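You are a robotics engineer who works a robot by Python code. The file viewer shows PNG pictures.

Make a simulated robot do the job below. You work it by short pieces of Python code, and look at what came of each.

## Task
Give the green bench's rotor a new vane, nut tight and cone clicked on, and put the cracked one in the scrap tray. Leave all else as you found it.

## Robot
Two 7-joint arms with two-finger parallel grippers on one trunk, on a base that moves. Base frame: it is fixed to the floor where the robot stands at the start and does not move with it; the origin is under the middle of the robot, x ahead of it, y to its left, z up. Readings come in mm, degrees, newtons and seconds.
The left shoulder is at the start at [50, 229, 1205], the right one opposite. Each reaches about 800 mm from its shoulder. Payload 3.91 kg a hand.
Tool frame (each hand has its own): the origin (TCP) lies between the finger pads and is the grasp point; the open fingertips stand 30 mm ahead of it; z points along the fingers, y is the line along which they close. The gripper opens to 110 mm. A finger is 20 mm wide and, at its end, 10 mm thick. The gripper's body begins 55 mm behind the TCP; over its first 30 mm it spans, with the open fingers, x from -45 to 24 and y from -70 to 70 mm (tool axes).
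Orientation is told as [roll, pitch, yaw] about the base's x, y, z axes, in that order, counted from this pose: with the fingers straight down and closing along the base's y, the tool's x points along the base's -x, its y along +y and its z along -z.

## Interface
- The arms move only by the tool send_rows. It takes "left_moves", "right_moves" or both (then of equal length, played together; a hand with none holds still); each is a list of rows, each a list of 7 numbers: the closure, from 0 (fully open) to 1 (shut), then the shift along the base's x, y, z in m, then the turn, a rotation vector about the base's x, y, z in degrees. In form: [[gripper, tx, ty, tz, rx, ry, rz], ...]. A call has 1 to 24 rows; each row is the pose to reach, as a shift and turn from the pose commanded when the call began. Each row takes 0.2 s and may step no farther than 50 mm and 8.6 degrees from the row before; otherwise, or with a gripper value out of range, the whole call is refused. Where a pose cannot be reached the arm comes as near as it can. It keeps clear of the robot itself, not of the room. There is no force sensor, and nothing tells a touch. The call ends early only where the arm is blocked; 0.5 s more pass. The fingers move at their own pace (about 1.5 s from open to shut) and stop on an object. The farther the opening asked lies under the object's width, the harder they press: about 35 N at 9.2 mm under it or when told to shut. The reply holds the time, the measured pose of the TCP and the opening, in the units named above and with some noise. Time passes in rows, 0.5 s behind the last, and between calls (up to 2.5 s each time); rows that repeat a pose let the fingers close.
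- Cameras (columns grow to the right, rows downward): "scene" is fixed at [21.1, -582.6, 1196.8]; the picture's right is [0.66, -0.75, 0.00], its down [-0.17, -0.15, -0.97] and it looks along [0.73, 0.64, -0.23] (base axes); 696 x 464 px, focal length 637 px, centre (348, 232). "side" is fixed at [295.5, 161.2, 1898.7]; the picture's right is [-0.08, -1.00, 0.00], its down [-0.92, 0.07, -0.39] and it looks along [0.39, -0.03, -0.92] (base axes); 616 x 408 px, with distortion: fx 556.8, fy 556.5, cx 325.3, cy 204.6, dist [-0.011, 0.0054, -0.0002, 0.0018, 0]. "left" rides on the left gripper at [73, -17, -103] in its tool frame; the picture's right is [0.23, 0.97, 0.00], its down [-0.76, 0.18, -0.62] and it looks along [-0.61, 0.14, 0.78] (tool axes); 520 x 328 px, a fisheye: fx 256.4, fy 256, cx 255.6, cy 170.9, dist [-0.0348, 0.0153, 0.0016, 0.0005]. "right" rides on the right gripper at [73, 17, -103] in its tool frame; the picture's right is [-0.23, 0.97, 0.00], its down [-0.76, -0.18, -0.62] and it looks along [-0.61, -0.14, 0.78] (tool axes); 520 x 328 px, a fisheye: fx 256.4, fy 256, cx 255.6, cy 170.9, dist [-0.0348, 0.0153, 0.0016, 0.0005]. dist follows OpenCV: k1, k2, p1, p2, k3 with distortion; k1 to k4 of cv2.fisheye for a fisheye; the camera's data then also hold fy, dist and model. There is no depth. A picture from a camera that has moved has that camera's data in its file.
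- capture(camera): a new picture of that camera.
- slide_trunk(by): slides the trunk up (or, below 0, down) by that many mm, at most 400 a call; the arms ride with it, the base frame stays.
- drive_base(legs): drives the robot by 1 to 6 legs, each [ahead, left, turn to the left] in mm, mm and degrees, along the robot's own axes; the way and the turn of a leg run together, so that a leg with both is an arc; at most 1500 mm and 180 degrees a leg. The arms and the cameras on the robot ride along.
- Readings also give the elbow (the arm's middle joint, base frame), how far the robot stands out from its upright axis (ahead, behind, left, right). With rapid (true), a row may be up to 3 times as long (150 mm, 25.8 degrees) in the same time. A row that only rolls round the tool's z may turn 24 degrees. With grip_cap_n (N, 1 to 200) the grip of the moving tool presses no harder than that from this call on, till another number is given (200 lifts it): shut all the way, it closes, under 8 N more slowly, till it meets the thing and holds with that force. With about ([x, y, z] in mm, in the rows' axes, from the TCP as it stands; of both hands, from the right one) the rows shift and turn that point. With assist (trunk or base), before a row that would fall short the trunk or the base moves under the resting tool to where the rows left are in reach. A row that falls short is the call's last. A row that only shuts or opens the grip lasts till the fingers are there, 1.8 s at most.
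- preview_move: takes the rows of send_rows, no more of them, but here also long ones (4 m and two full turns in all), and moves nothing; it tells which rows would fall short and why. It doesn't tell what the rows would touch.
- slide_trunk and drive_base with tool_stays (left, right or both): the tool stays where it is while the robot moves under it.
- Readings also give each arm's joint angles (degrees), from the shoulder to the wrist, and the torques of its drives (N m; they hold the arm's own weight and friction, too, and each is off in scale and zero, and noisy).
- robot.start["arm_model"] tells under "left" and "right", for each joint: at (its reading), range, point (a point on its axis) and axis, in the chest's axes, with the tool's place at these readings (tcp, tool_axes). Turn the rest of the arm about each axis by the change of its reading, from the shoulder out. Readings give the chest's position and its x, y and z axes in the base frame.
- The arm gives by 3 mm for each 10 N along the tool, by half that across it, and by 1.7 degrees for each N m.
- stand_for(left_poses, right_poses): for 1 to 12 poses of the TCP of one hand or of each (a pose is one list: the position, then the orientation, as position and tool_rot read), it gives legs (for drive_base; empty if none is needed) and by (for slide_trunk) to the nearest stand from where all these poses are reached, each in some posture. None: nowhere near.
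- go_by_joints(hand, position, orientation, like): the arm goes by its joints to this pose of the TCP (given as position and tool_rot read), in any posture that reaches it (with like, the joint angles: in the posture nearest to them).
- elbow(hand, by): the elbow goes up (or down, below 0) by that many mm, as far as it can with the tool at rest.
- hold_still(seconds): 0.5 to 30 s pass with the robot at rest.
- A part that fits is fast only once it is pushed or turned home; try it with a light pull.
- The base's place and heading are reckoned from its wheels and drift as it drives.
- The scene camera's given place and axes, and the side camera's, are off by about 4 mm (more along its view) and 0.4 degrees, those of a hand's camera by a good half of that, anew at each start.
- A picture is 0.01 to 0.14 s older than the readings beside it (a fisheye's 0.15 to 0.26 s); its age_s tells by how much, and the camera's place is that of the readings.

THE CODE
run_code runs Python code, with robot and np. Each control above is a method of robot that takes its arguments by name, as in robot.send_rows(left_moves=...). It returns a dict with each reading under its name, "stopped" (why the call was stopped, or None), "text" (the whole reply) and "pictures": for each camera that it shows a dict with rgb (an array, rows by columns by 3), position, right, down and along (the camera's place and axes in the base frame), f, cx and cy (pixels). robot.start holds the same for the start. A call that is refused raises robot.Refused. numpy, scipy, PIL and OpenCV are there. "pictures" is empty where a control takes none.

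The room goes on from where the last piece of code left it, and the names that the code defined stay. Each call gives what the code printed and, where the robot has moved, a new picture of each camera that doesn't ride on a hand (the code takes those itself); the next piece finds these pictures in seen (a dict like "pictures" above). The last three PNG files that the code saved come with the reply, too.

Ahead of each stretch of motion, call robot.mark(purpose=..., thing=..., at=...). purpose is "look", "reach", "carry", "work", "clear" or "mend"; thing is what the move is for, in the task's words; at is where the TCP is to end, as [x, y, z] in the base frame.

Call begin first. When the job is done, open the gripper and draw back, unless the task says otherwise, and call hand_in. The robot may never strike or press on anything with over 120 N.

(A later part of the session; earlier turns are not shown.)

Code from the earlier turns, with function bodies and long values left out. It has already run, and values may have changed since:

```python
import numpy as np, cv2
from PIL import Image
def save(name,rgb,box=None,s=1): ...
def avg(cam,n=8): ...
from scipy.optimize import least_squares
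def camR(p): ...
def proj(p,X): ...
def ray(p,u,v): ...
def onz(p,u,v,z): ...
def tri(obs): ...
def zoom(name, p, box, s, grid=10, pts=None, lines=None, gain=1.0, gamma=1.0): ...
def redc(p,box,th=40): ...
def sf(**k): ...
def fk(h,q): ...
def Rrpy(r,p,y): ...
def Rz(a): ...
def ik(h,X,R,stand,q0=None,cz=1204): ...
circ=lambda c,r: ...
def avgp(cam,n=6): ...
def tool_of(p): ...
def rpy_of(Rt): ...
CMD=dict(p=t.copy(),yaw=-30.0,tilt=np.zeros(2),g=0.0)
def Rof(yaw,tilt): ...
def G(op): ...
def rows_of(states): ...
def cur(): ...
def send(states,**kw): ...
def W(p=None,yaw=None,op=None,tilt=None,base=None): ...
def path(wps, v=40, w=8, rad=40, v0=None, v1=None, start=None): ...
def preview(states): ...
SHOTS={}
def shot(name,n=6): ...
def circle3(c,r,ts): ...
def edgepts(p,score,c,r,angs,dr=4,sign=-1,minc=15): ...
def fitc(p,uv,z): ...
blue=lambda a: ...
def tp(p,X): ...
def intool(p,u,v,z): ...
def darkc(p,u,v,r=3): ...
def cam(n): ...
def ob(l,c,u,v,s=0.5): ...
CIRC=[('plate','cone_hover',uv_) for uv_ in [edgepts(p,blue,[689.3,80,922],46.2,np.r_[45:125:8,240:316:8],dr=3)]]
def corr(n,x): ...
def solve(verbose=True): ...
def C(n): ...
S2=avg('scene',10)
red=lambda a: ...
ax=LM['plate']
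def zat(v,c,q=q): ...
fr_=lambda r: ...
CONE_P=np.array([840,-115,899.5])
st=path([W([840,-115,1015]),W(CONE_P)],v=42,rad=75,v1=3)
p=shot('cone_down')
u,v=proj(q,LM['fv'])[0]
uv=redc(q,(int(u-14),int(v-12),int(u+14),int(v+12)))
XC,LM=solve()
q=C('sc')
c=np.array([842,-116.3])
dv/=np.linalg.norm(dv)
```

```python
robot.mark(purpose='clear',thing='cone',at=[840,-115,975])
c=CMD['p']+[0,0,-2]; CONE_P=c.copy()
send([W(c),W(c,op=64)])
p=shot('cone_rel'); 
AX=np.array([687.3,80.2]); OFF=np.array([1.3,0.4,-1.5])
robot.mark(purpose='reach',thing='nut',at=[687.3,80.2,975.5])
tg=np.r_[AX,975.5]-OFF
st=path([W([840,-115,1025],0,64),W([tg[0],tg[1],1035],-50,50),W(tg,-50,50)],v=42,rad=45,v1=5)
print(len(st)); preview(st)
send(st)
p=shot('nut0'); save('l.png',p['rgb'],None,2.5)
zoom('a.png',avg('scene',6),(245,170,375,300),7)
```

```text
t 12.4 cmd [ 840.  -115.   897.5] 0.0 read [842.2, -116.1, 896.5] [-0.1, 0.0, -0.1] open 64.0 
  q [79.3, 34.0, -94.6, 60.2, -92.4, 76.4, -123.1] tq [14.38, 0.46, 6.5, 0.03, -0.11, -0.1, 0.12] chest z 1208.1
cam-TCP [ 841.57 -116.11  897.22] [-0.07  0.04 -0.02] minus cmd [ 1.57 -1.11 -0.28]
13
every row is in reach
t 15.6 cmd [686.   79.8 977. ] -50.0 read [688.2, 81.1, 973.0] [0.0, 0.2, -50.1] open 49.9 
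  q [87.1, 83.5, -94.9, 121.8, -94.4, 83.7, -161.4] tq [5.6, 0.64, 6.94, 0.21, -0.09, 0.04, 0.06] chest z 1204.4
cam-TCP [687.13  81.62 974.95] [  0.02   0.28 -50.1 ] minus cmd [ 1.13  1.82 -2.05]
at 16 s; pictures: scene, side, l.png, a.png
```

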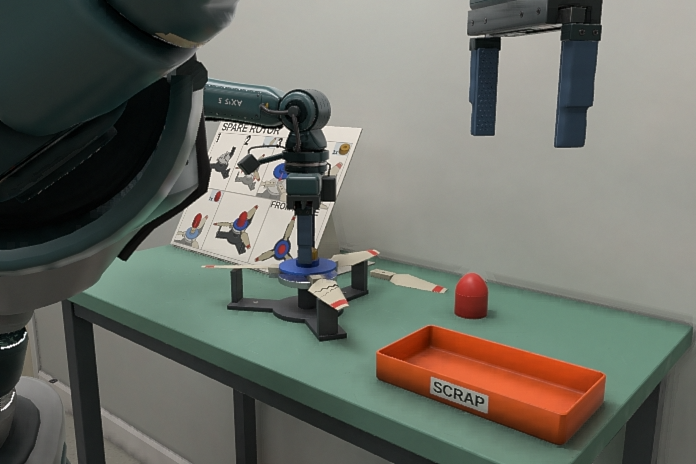

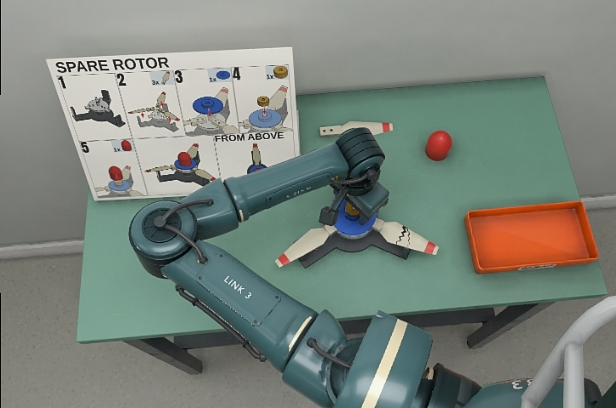

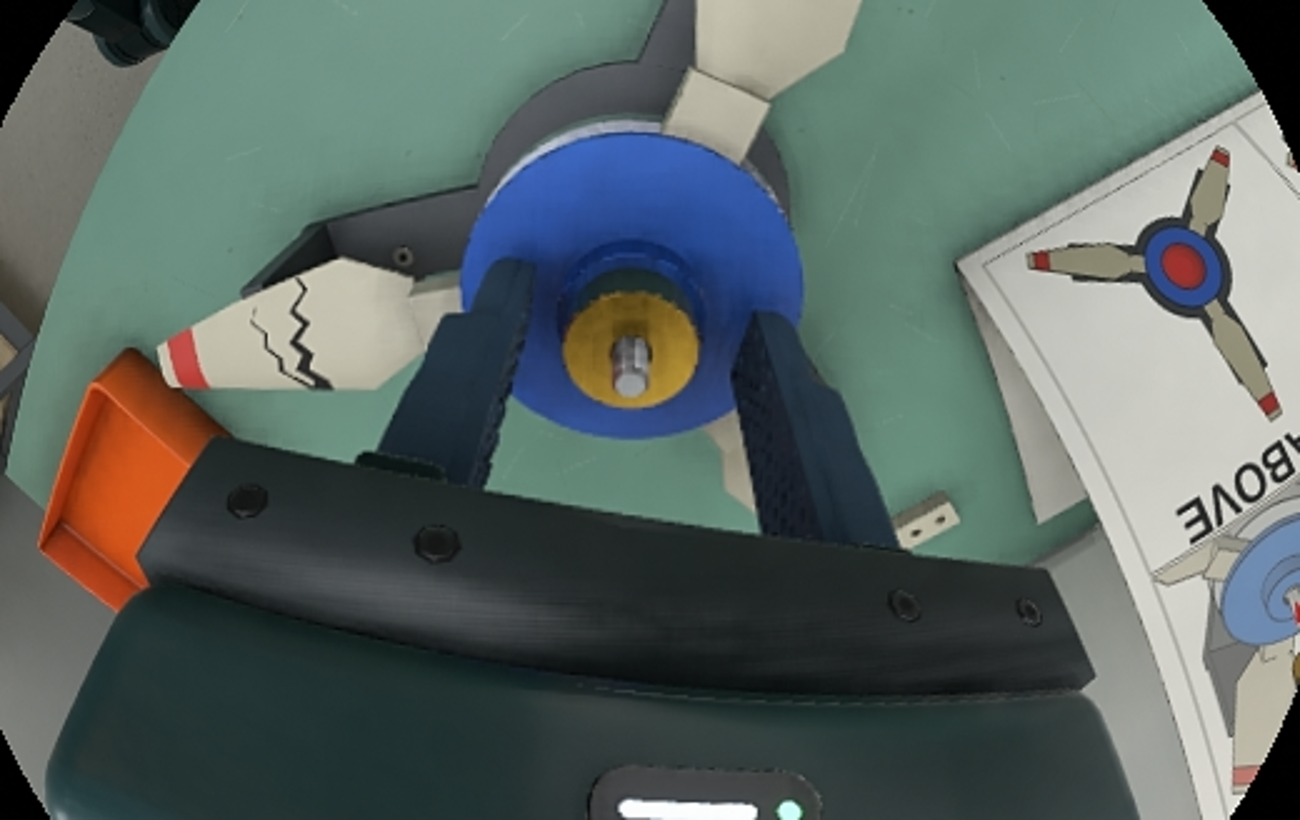

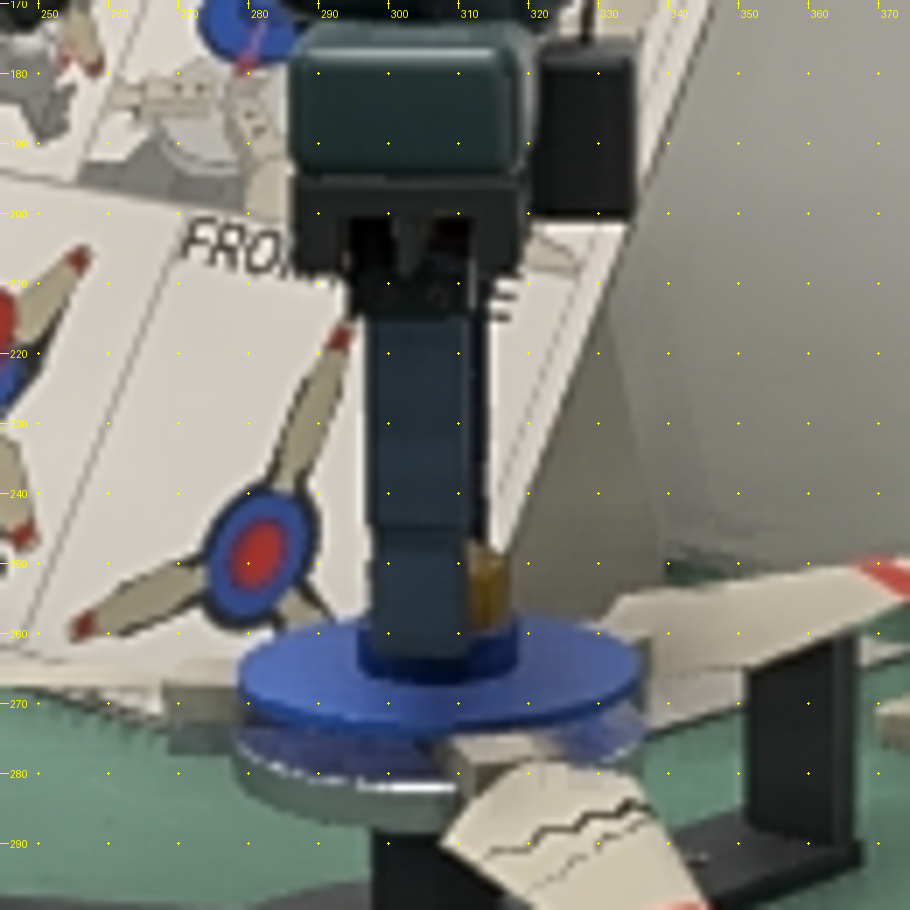

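```python
n='nut0'; q=C(n)
for l in('h1','h2'):
    u,v=proj(q,LM[l])[0]; uv=darkc(q,u,v,2.2); print(l,u,v,uv); ob(l,n,*uv,.4)
u,v=proj(q,LM['crk'])[0]; uv=redc(q,(int(u-11),int(v-16),int(u+13),int(v+14))); print(u,v,uv); ob('crk',n,*uv,.8)
CIRC.append(('plate',n,edgepts(q,blue,LM['plate'],44,np.r_[-75:-15:5,45:75:5,195:215:5],dr=2.5))); print(len(CIRC[-1][2]))
XC,LM=solve(); q=C(n)
yel=lambda a:a[...,0]-a[...,2]
uvn=edgepts(q,yel,[*LM['plate'][:2],955.3],15,np.r_[0:360:4],dr=2.5,minc=30)
print('nut',fitc(q,uvn,955.3),fitc(q,uvn,954))
print('stud top',onz(q,252.3,153.2,968),onz(q,252.3,153.2,967))
t,Rt=tool_of(q if False else SHOTS[n]); print('axis at fingertips',t+Rt@[0,0,30])
zoom('a.png',q,(200,85,310,180),11,pts=np.r_[uvn[::3],proj(q,[[*LM['plate'][:2],z] for z in (955,968)])],lines=[proj(q,circle3([*LM['plate'][:2],z],r,np.linspace(0,6.3,60))) for z,r in ((942.5,17.5),(932,17.5))])
S3=avg('scene',8); qs=C('sc')
zoom('b.png',S3,(285,230,330,280),16,grid=5,pts=proj(qs,[t+Rt@np.array([x,-35,30]) for x in(-10,10)]),gain=1.5)
```

```text
h1 376.5481904287399 206.0938384709291 (np.float64(375.88558886069006), np.float64(207.4173125728788))
h2 366.78178811548963 211.44695557717478 (np.float64(365.9828351309707), np.float64(212.6704468412943))
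74.91432175644726 143.77542735322356 (np.float64(73.63855840208424), np.float64(144.4711680416848))
22
rms 0.5828483452926514 max 2.5955877422399
sc [-2.24 -1.92  2.89 -0.36 -0.12  0.06] [2.21 2.36 2.79 0.14 0.13 0.16]
sd [-1.32 -0.86  4.84 -0.02 -0.07 -0.42] [2.23 2.12 2.82 0.11 0.12 0.15]
rt [-1.43  1.47  0.6   0.15  0.18 -0.11] [1.5  1.38 1.76 0.17 0.17 0.16]
left [ 1.37 -0.07  1.79  0.08  0.36 -0.16] [0.34 0.45 0.63 0.08 0.09 0.07]
drift [-0.22  0.59 -0.09]
card [772.5  171.32 864.81] [1.41 1.08 2.55]
crk [607.95 -54.95 922.81] [0.67 0.7  0.81]
ctr [ 922.45  168.17 1122.61] [1.75 1.34 1.55]
fv [842.85  79.06 920.55] [0.63 0.86 0.92]
h1 [903.48 114.42 867.98] [0.51 0.58 0.92]
h2 [903.37  99.45 868.38] [0.5  0.57 0.86]
lv [609.3  214.46 921.38] [0.41 0.69 0.95]
nv [904.67 -17.25 861.63] [1.2  0.83 1.44]
plate [686.92  79.64 933.16] [0.19 0.23 0.66]
tfr [1007.71 -386.43  858.34] [3.55 1.79 2.65]
tnl [507.7  607.65 856.96] [1.85 2.98 2.98]
{'plate': np.float64(43.73728386158796)}
nut (array([687.63,  79.35,  15.27]), np.float64(0.12762252087613762)) (array([688.25,  78.85,  15.43]), np.float64(0.12898525652122642))
stud top [687.65  79.83 968.  ] [688.18  79.4  967.  ]
axis at fingertips [687.04  81.74 944.95]
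at 16 s; pictures: a.png, b.png
```

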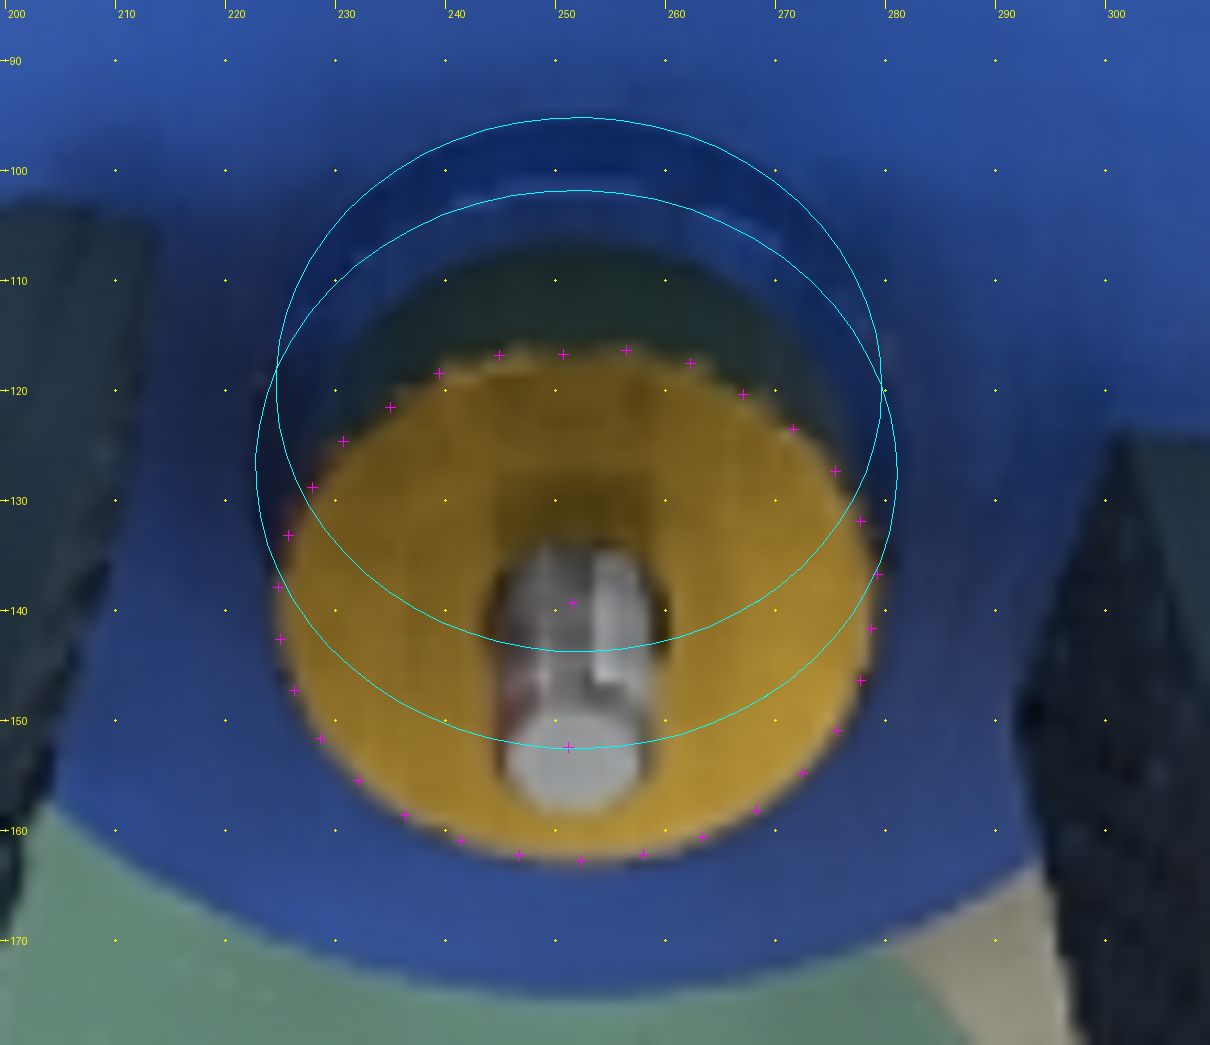

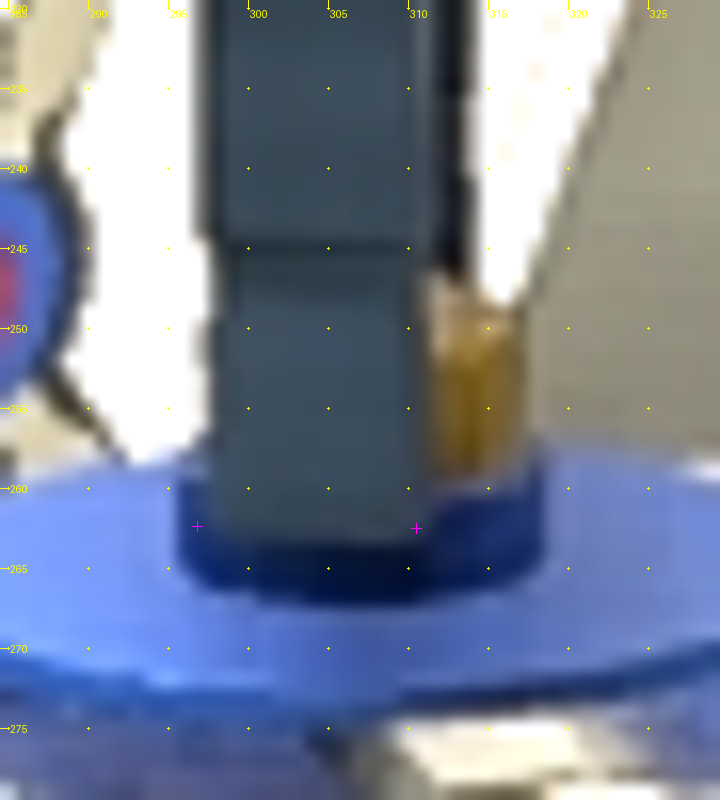

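```python
NUT=CMD['p']+[0.0,-1.8,1.7]
robot.mark(purpose='work',thing='nut',at=[687,79.7,978.5])
send([W(NUT,op=42),W(NUT,op=0)])
p=shot('nut_g0'); zoom('a.png',p,(190,85,320,185),8)
def stroke(y0,y1,z0,z1,xy,op=0,step=22,slow0=True,slow1=True):
    L=abs(y1-y0); ramp0=[5,10,16] if slow0 else [12]; ramp1=[15,8] if slow1 else [12]
    n=int(np.ceil((L-sum(ramp0)-sum(ramp1))/step)); d=ramp0+[(L-sum(ramp0)-sum(ramp1))/n]*n+ramp1
    f=np.cumsum(d)/L
    return [W([xy[0],xy[1],z0+(z1-z0)*k],y0+(y1-y0)*k,op) for k in f]
st=stroke(-50,270,NUT[2],NUT[2]+2,NUT); print(len(st)); preview(st)
try:
    send(st)
except robot.Refused as e: print('refused',e)
p=shot('nut_t1'); save('l.png',p['rgb'],None,2.5)
zoom('b.png',avg('scene',6),(280,225,335,280),14,grid=5,gain=1.3)
```

```text
t 16.3 cmd [686.   78.  978.7] -50.0 read [687.4, 77.9, 975.5] [0.1, 0.2, -50.0] open 28.6 
  q [87.2, 83.1, -94.7, 121.9, -94.3, 84.1, -160.8] tq [5.08, -1.34, 7.15, 1.07, 0.53, -0.2, 0.1] chest z 1204.4
cam-TCP [687.08  79.46 976.83] [  0.11   0.32 -50.02] minus cmd [ 1.08  1.46 -1.87]
18
every row is in reach
t 20.3 cmd [686.   78.  980.7] 270.0 read [687.7, 78.5, 977.7] [-0.2, 0.3, -90.2] open 28.1 
  q [81.2, 82.9, -88.4, 121.8, -94.6, 84.9, 159.0] tq [7.34, -0.45, 9.76, -0.1, -0.33, -0.6, 0.08] chest z 1205.2
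cam-TCP [688.77  78.19 978.03] [ -0.13   0.34 -90.26] minus cmd [ 2.77  0.19 -2.67]
at 20 s; pictures: scene, side, a.png, l.png, b.png
```

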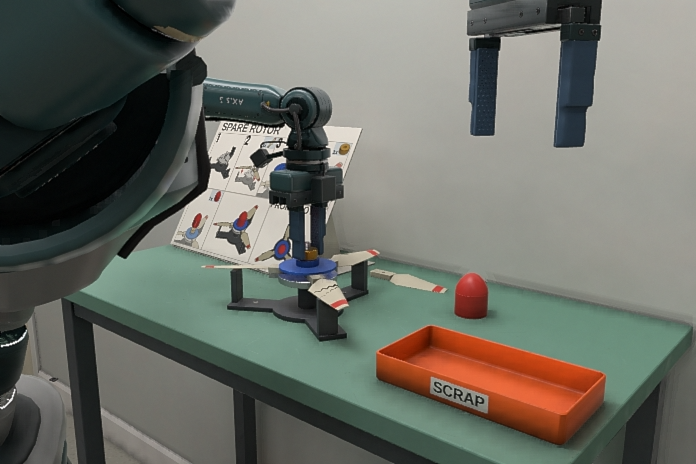

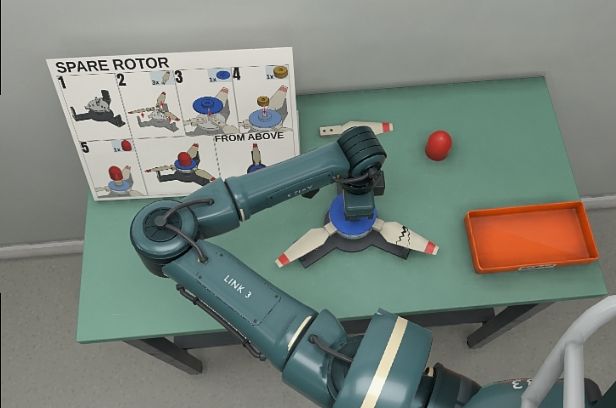

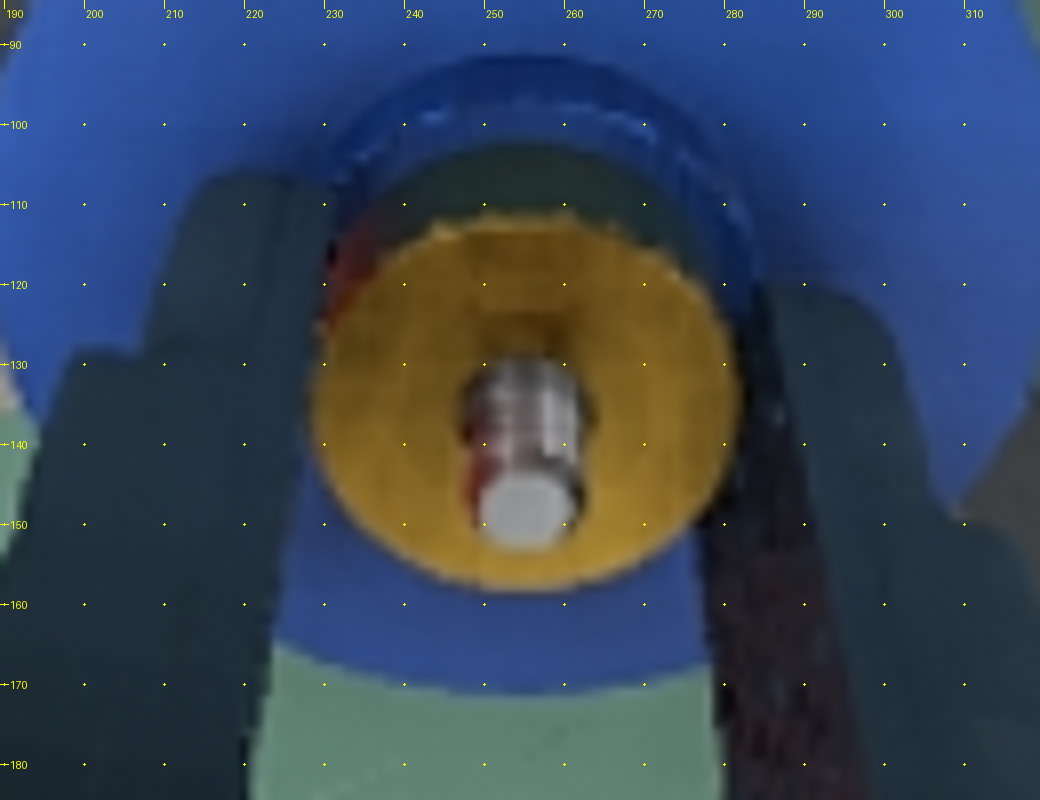

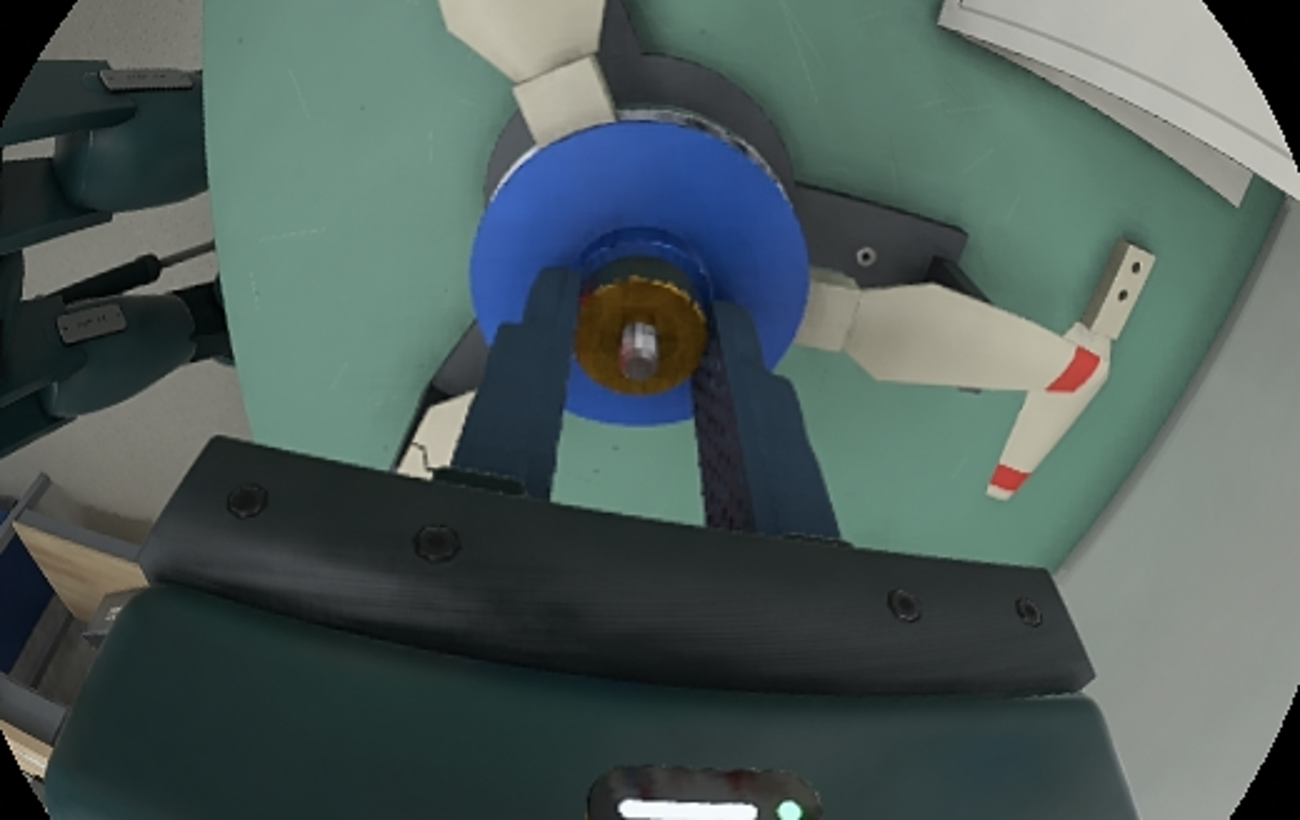

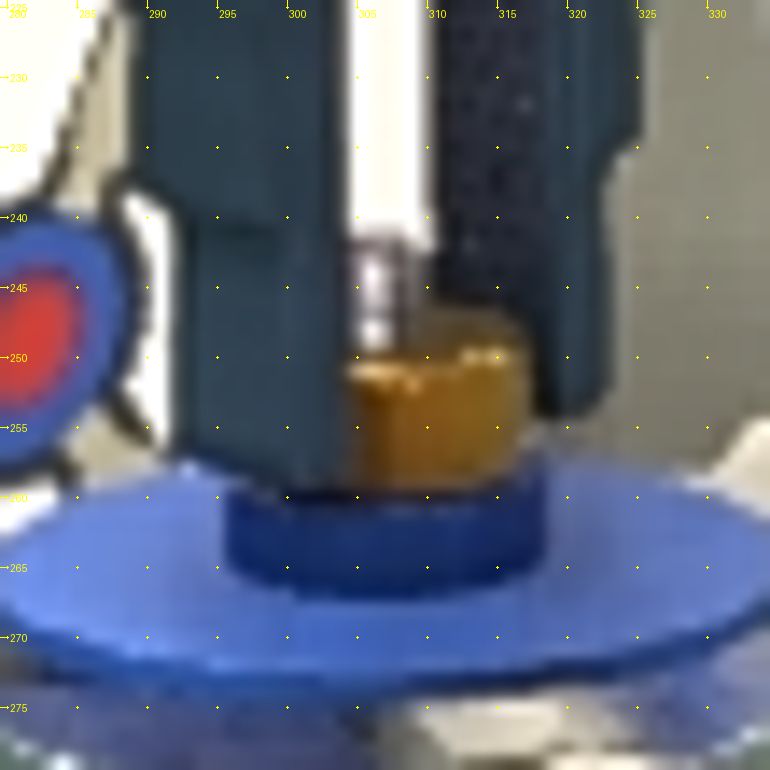

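```python
def pair(names,box=(215,88,295,168),s=8,gain=1.4,fn='a.png'):
    ims=[]
    for n in names:
        zoom('t_.jpg',SHOTS[n],box,s,gain=gain); ims.append(Image.open('t_.jpg').copy())
    im=Image.new('RGB',(sum(i.width for i in ims),ims[0].height)); x=0
    for i in ims: im.paste(i,(x,0)); x+=i.width
    im.save(fn)
pair(['nut_g0','nut_t1'])
def nutrise(n):
    # far edges of nut top and of plate along the picture's middle column
    a=SHOTS[n]['rgb'].astype(float); out=[]
    y=(a[:,251:260,0]-a[:,251:260,2]).mean(1); 
    k=150+np.argmin(np.diff(y[150:175])); seg=y[k-3:k+5]; f=(seg-seg[-1])/(seg[0]-seg[-1]); ne=k-3+f.sum()-0.5
    b=(a[:,251:260,2]-a[:,251:260,1]).mean(1); k=int(ne)+2+np.argmin(np.diff(b[int(ne)+2:185])); seg=b[k-3:k+5]; f=(seg-seg[-1])/(seg[0]-seg[-1]); pe=k-3+f.sum()-0.5
    q=C(n); c=LM['plate']; dv=c[:2]-q['position'][:2]; dv/=np.linalg.norm(dv)
    E=onz(q,255.5,pe,c[2]); cc=E[:2]-43.74*dv
    z=least_squares(lambda z:proj(q,[*(cc+15.2*dv),z[0]])[0][1]-ne,[955]).x[0]
    print(n,'nut edge',round(ne,2),'plate edge',round(pe,2),'nut top z',round(z,2)); return z
for n in ('nut_g0','nut_t1'): nutrise(n)
```

```text
nut_g0 nut edge 158.19 plate edge 171.46 nut top z 956.45
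nut_t1 nut edge 157.42 plate edge 169.92 nut top z 957.59
at 20 s; pictures: a.png
```

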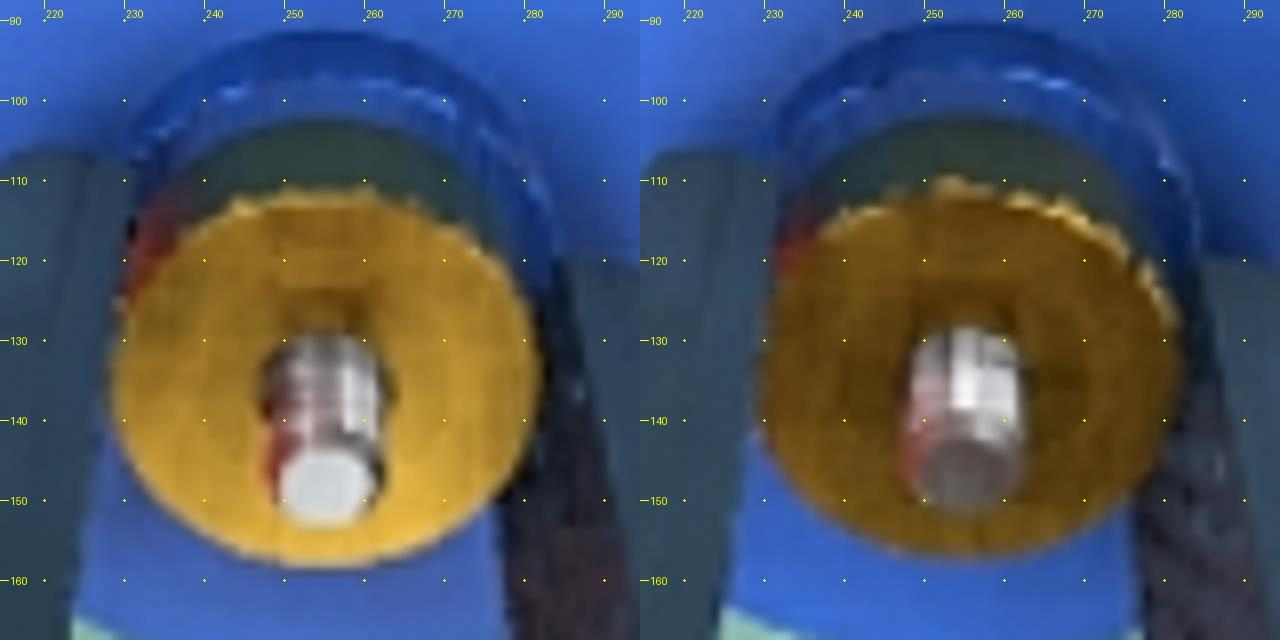

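```python
NUT[:2]+=[-0.4,0.2]
def cycle_off(zg,rise=2.4,name='x'):
    c=CMD['p'].copy()
    st=[W(c,op=40)]+stroke(270,-50,c[2],zg,NUT,op=40,step=23.5,slow0=False,slow1=False)
    st+=[W(op=0,base=st[-1])]
    send(st)
    send(stroke(-50,270,zg,zg+rise,NUT,step=23,slow0=False))
    shot(name); return nutrise(name)
z=cycle_off(NUT[2]+0.9,name='nut_t2')
pair(['nut_t1','nut_t2'])
zoom('b.png',avg('scene',6),(280,225,335,280),14,grid=5,gain=1.3)
```

```text
t 24.6 cmd [685.6  78.2 979.6] -50.0 read [687.3, 78.1, 979.2] [0.0, 0.0, -50.2] open 28.9 
  q [81.9, 83.0, -89.0, 121.8, -94.7, 84.6, -161.1] tq [5.31, 0.01, 6.36, 1.06, 0.79, -0.44, 0.01] chest z 1205.4
t 28.2 cmd [685.6  78.2 982. ] 270.0 read [688.5, 78.2, 978.8] [-0.1, 0.0, -90.2] open 28.8 
  q [78.7, 83.1, -85.3, 122.1, -94.6, 85.2, 159.2] tq [6.38, 0.84, 8.69, 1.31, 0.44, -0.27, 0.05] chest z 1205.4
cam-TCP [686.21  78.02 978.35] [ -0.07   0.1  -90.08] minus cmd [ 0.61 -0.18 -3.65]
nut_t2 nut edge 155.99 plate edge 167.91 nut top z 958.48
at 28 s; pictures: scene, side, a.png, b.png
```

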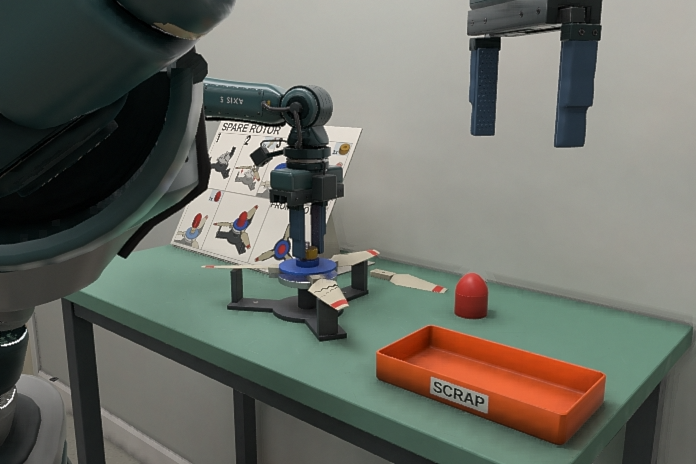

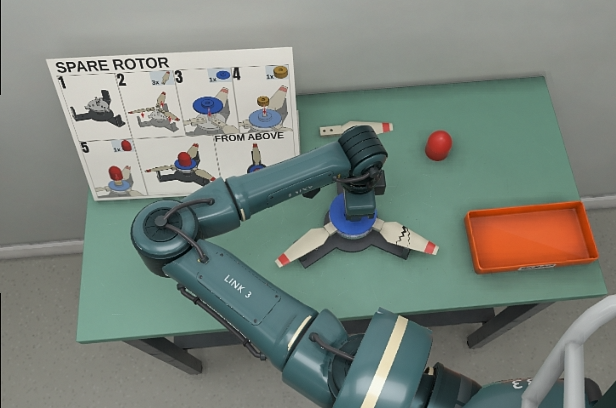

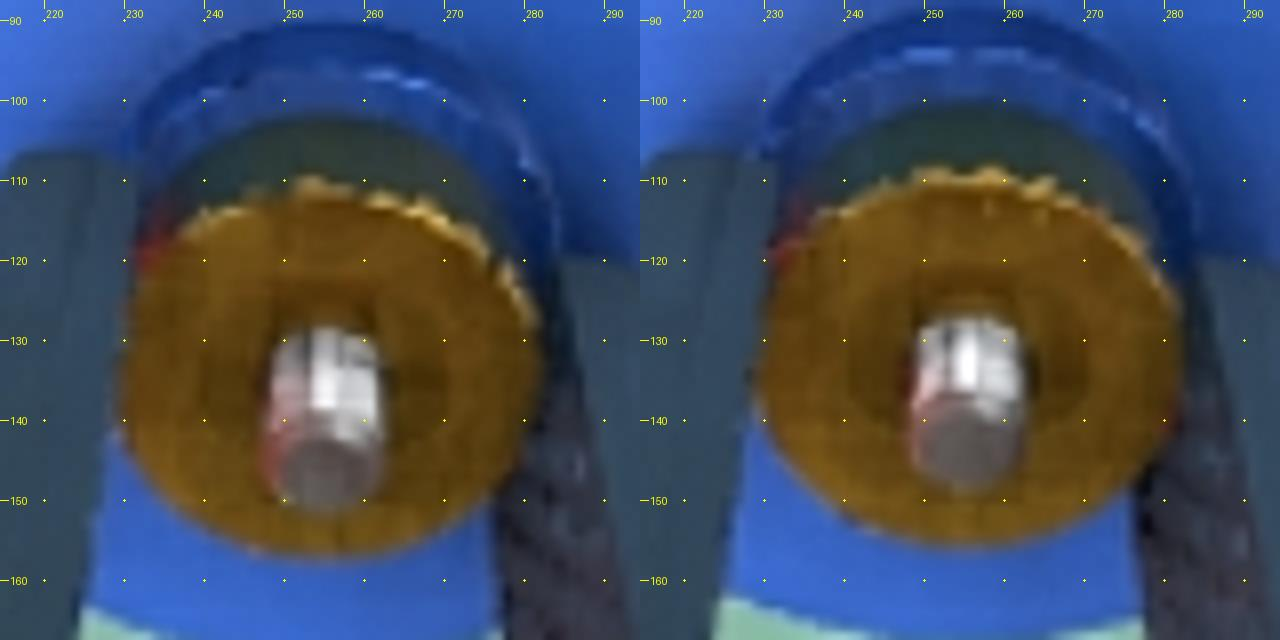

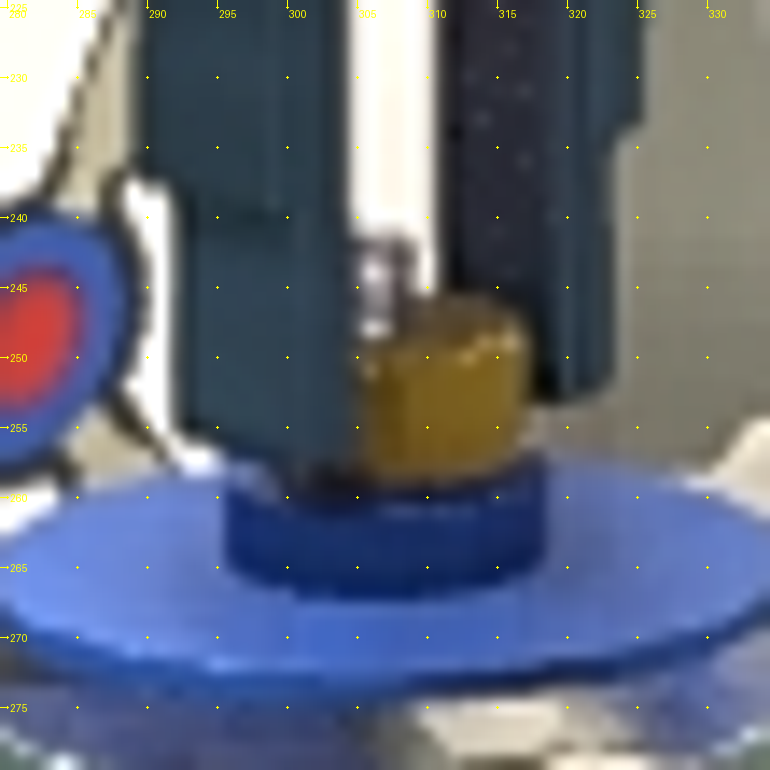

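```python
z=cycle_off(980.4,rise=2.6,name='nut_t3')
pair(['nut_t2','nut_t3'])
zoom('b.png',avg('scene',6),(280,225,335,280),14,grid=5,gain=1.3)
```

```text
t 32.5 cmd [685.6  78.2 980.4] -50.0 read [688.1, 78.4, 978.6] [-0.1, 0.0, -50.0] open 29.4 
  q [76.9, 83.2, -83.9, 121.9, -95.0, 85.0, -161.0] tq [5.42, 0.54, 6.9, 0.87, 0.59, -0.27, 0.0] chest z 1207.7
t 36.1 cmd [685.6  78.2 983. ] 270.0 read [687.8, 77.9, 980.4] [-0.1, -0.1, -89.9] open 29.2 
  q [77.5, 83.1, -84.3, 121.9, -94.7, 85.1, 159.2] tq [7.39, 0.31, 9.29, 1.09, -0.1, -0.63, 0.15] chest z 1207.9
cam-TCP [687.5   78.51 979.55] [ -0.26   0.06 -89.83] minus cmd [ 1.9   0.31 -3.45]
nut_t3 nut edge 157.33 plate edge 167.91 nut top z 959.7
at 36 s; pictures: scene, side, a.png, b.png
```

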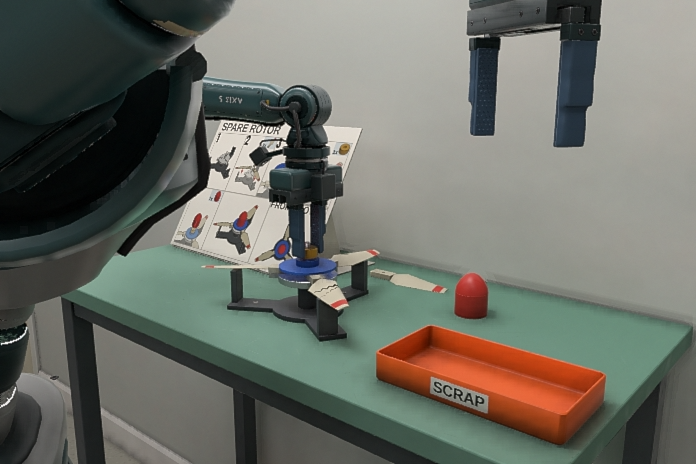

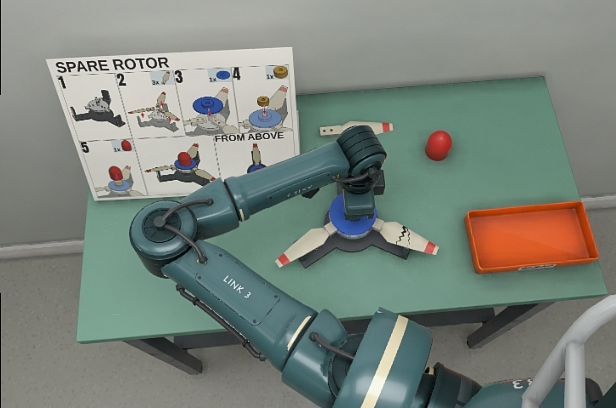

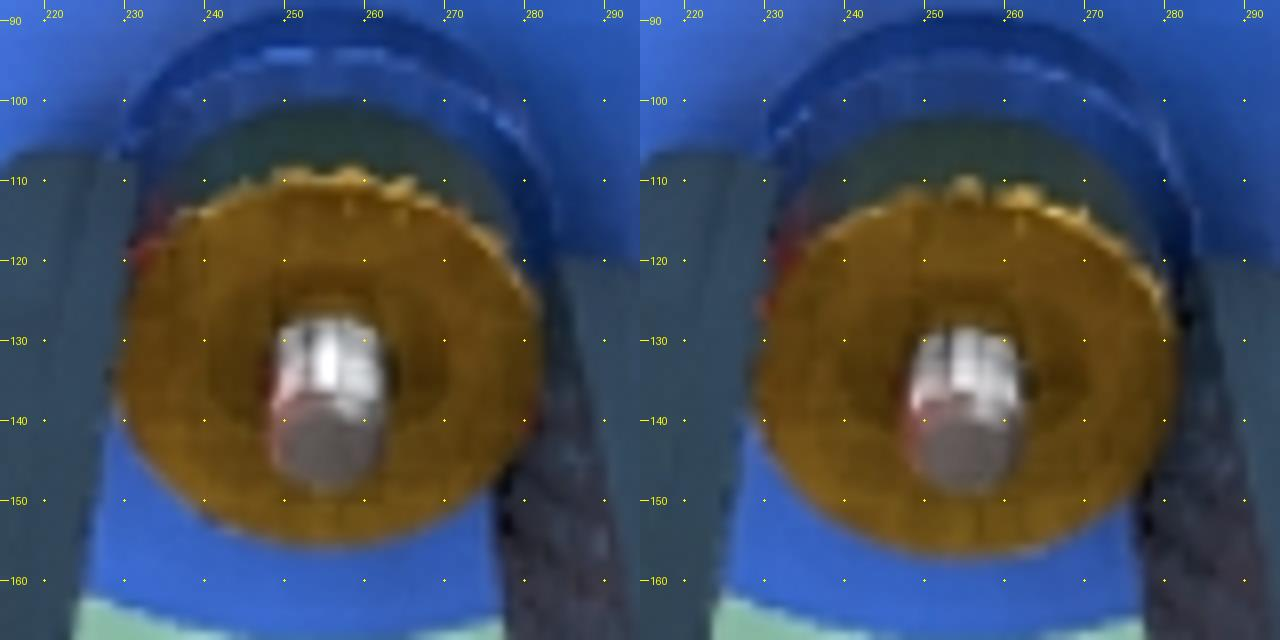

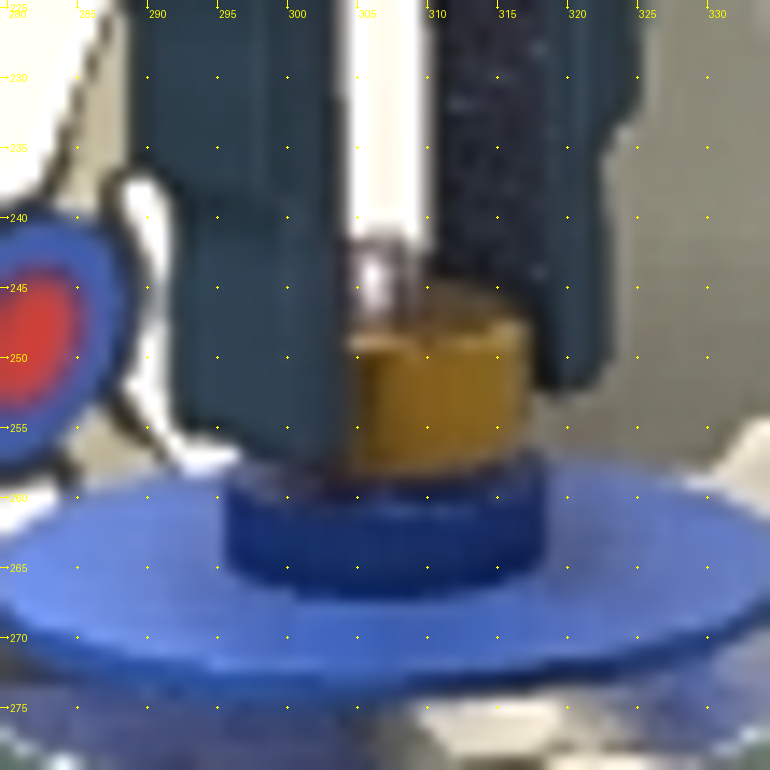

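```python
k=3; ZS=[956.45,957.59,958.48,959.7]
for i in range(3):
    k+=1
    z=cycle_off(978.5+1.11*(k-1),rise=2.8,name=f'nut_t{k}'); ZS.append(z)
    ex=z-(956.4+1.11*k); print('stroke',k,'excess',round(ex,2))
    if ex>0.6 or ex<-0.6: break
pair([f'nut_t{k-1}',f'nut_t{k}'])
zoom('b.png',avg('scene',6),(280,225,335,280),14,grid=5,gain=1.3)
```

```text
t 40.4 cmd [685.6   78.2  981.83] -50.0 read [687.2, 78.6, 980.1] [0.0, 0.1, -50.2] open 28.6 
  q [80.3, 83.2, -86.9, 121.9, -94.4, 85.2, -161.3] tq [4.95, 0.06, 6.44, 0.96, 0.53, -0.17, 0.07] chest z 1208.0
t 44.0 cmd [685.6   78.2  984.63] 270.0 read [687.5, 77.2, 983.1] [0.0, 0.4, -89.8] open 28.4 
  q [74.3, 82.8, -80.5, 121.9, -95.0, 86.2, 159.5] tq [5.8, 0.14, 8.09, 0.51, 0.12, -0.73, 0.12] chest z 1209.8
cam-TCP [687.09  77.73 983.88] [  0.02   0.33 -89.75] minus cmd [ 1.49 -0.47 -0.75]
nut_t4 nut edge 156.29 plate edge 164.43 nut top z 963.16
stroke 4 excess 2.32
at 44 s; pictures: scene, side, a.png, b.png
```

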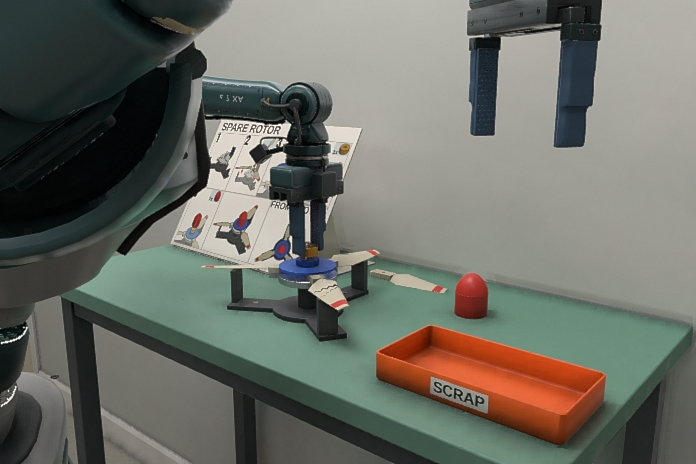

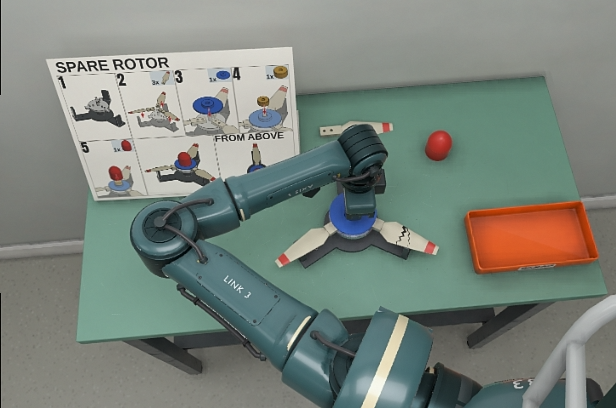

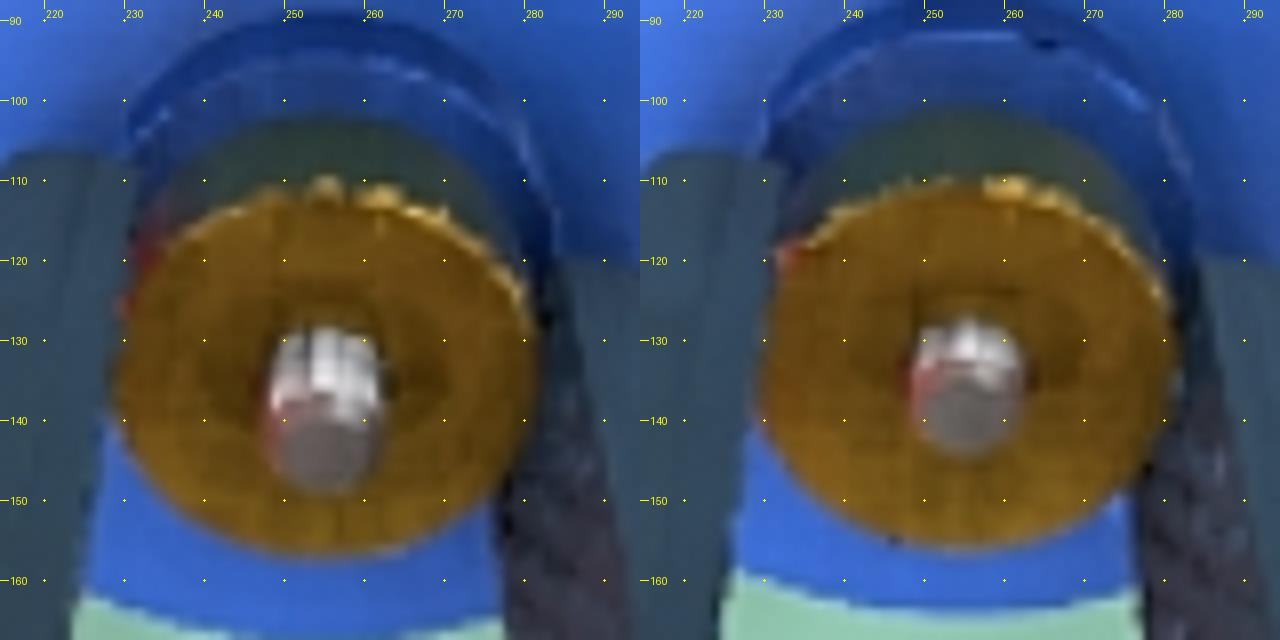

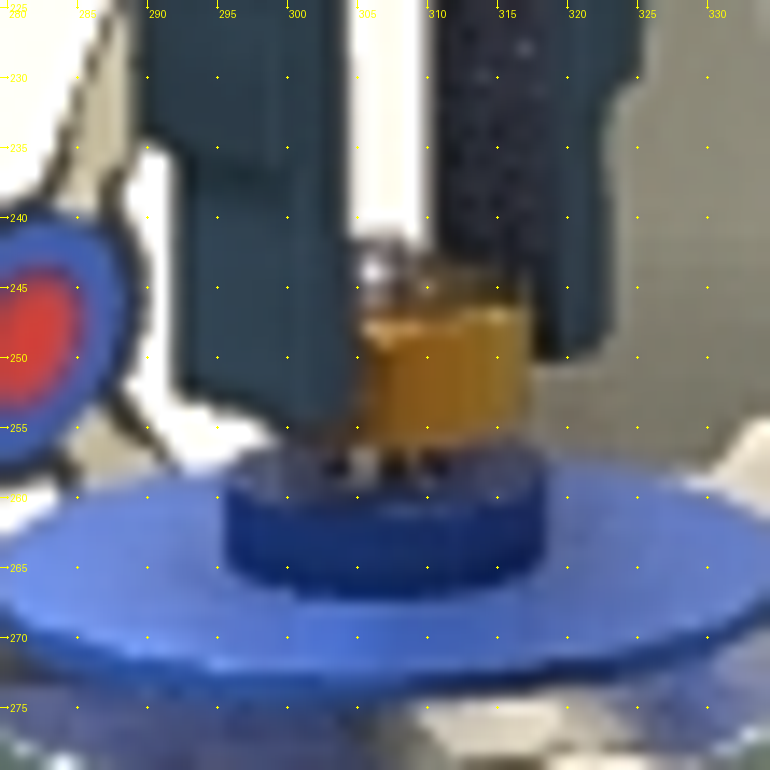

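```python
NUT_FREE=cur(); c=CMD['p'].copy()
robot.mark(purpose='carry',thing='nut',at=[750,-110,890])
send([W(c+[0,0,dz]) for dz in (3,9,18,28)])
p=shot('nut_up'); zoom('a.png',p,(200,60,310,180),8,gain=1.4)
zoom('b.png',avg('scene',6),(280,205,335,280),12,grid=5,gain=1.3)
```

```text
t 45.8 cmd [ 685.6    78.2  1012.63] 270.0 read [689.4, 75.8, 1010.7] [0.1, 0.0, -90.1] open 28.4 
  q [76.7, 83.1, -77.7, 122.1, -91.8, 90.2, 158.8] tq [5.57, 2.02, 7.11, 0.2, -0.14, -0.1, 0.03] chest z 1209.7
cam-TCP [ 688.63   77.82 1011.38] [ -0.08   0.15 -90.05] minus cmd [ 3.03 -0.38 -1.25]
at 46 s; pictures: scene, side, a.png, b.png
```

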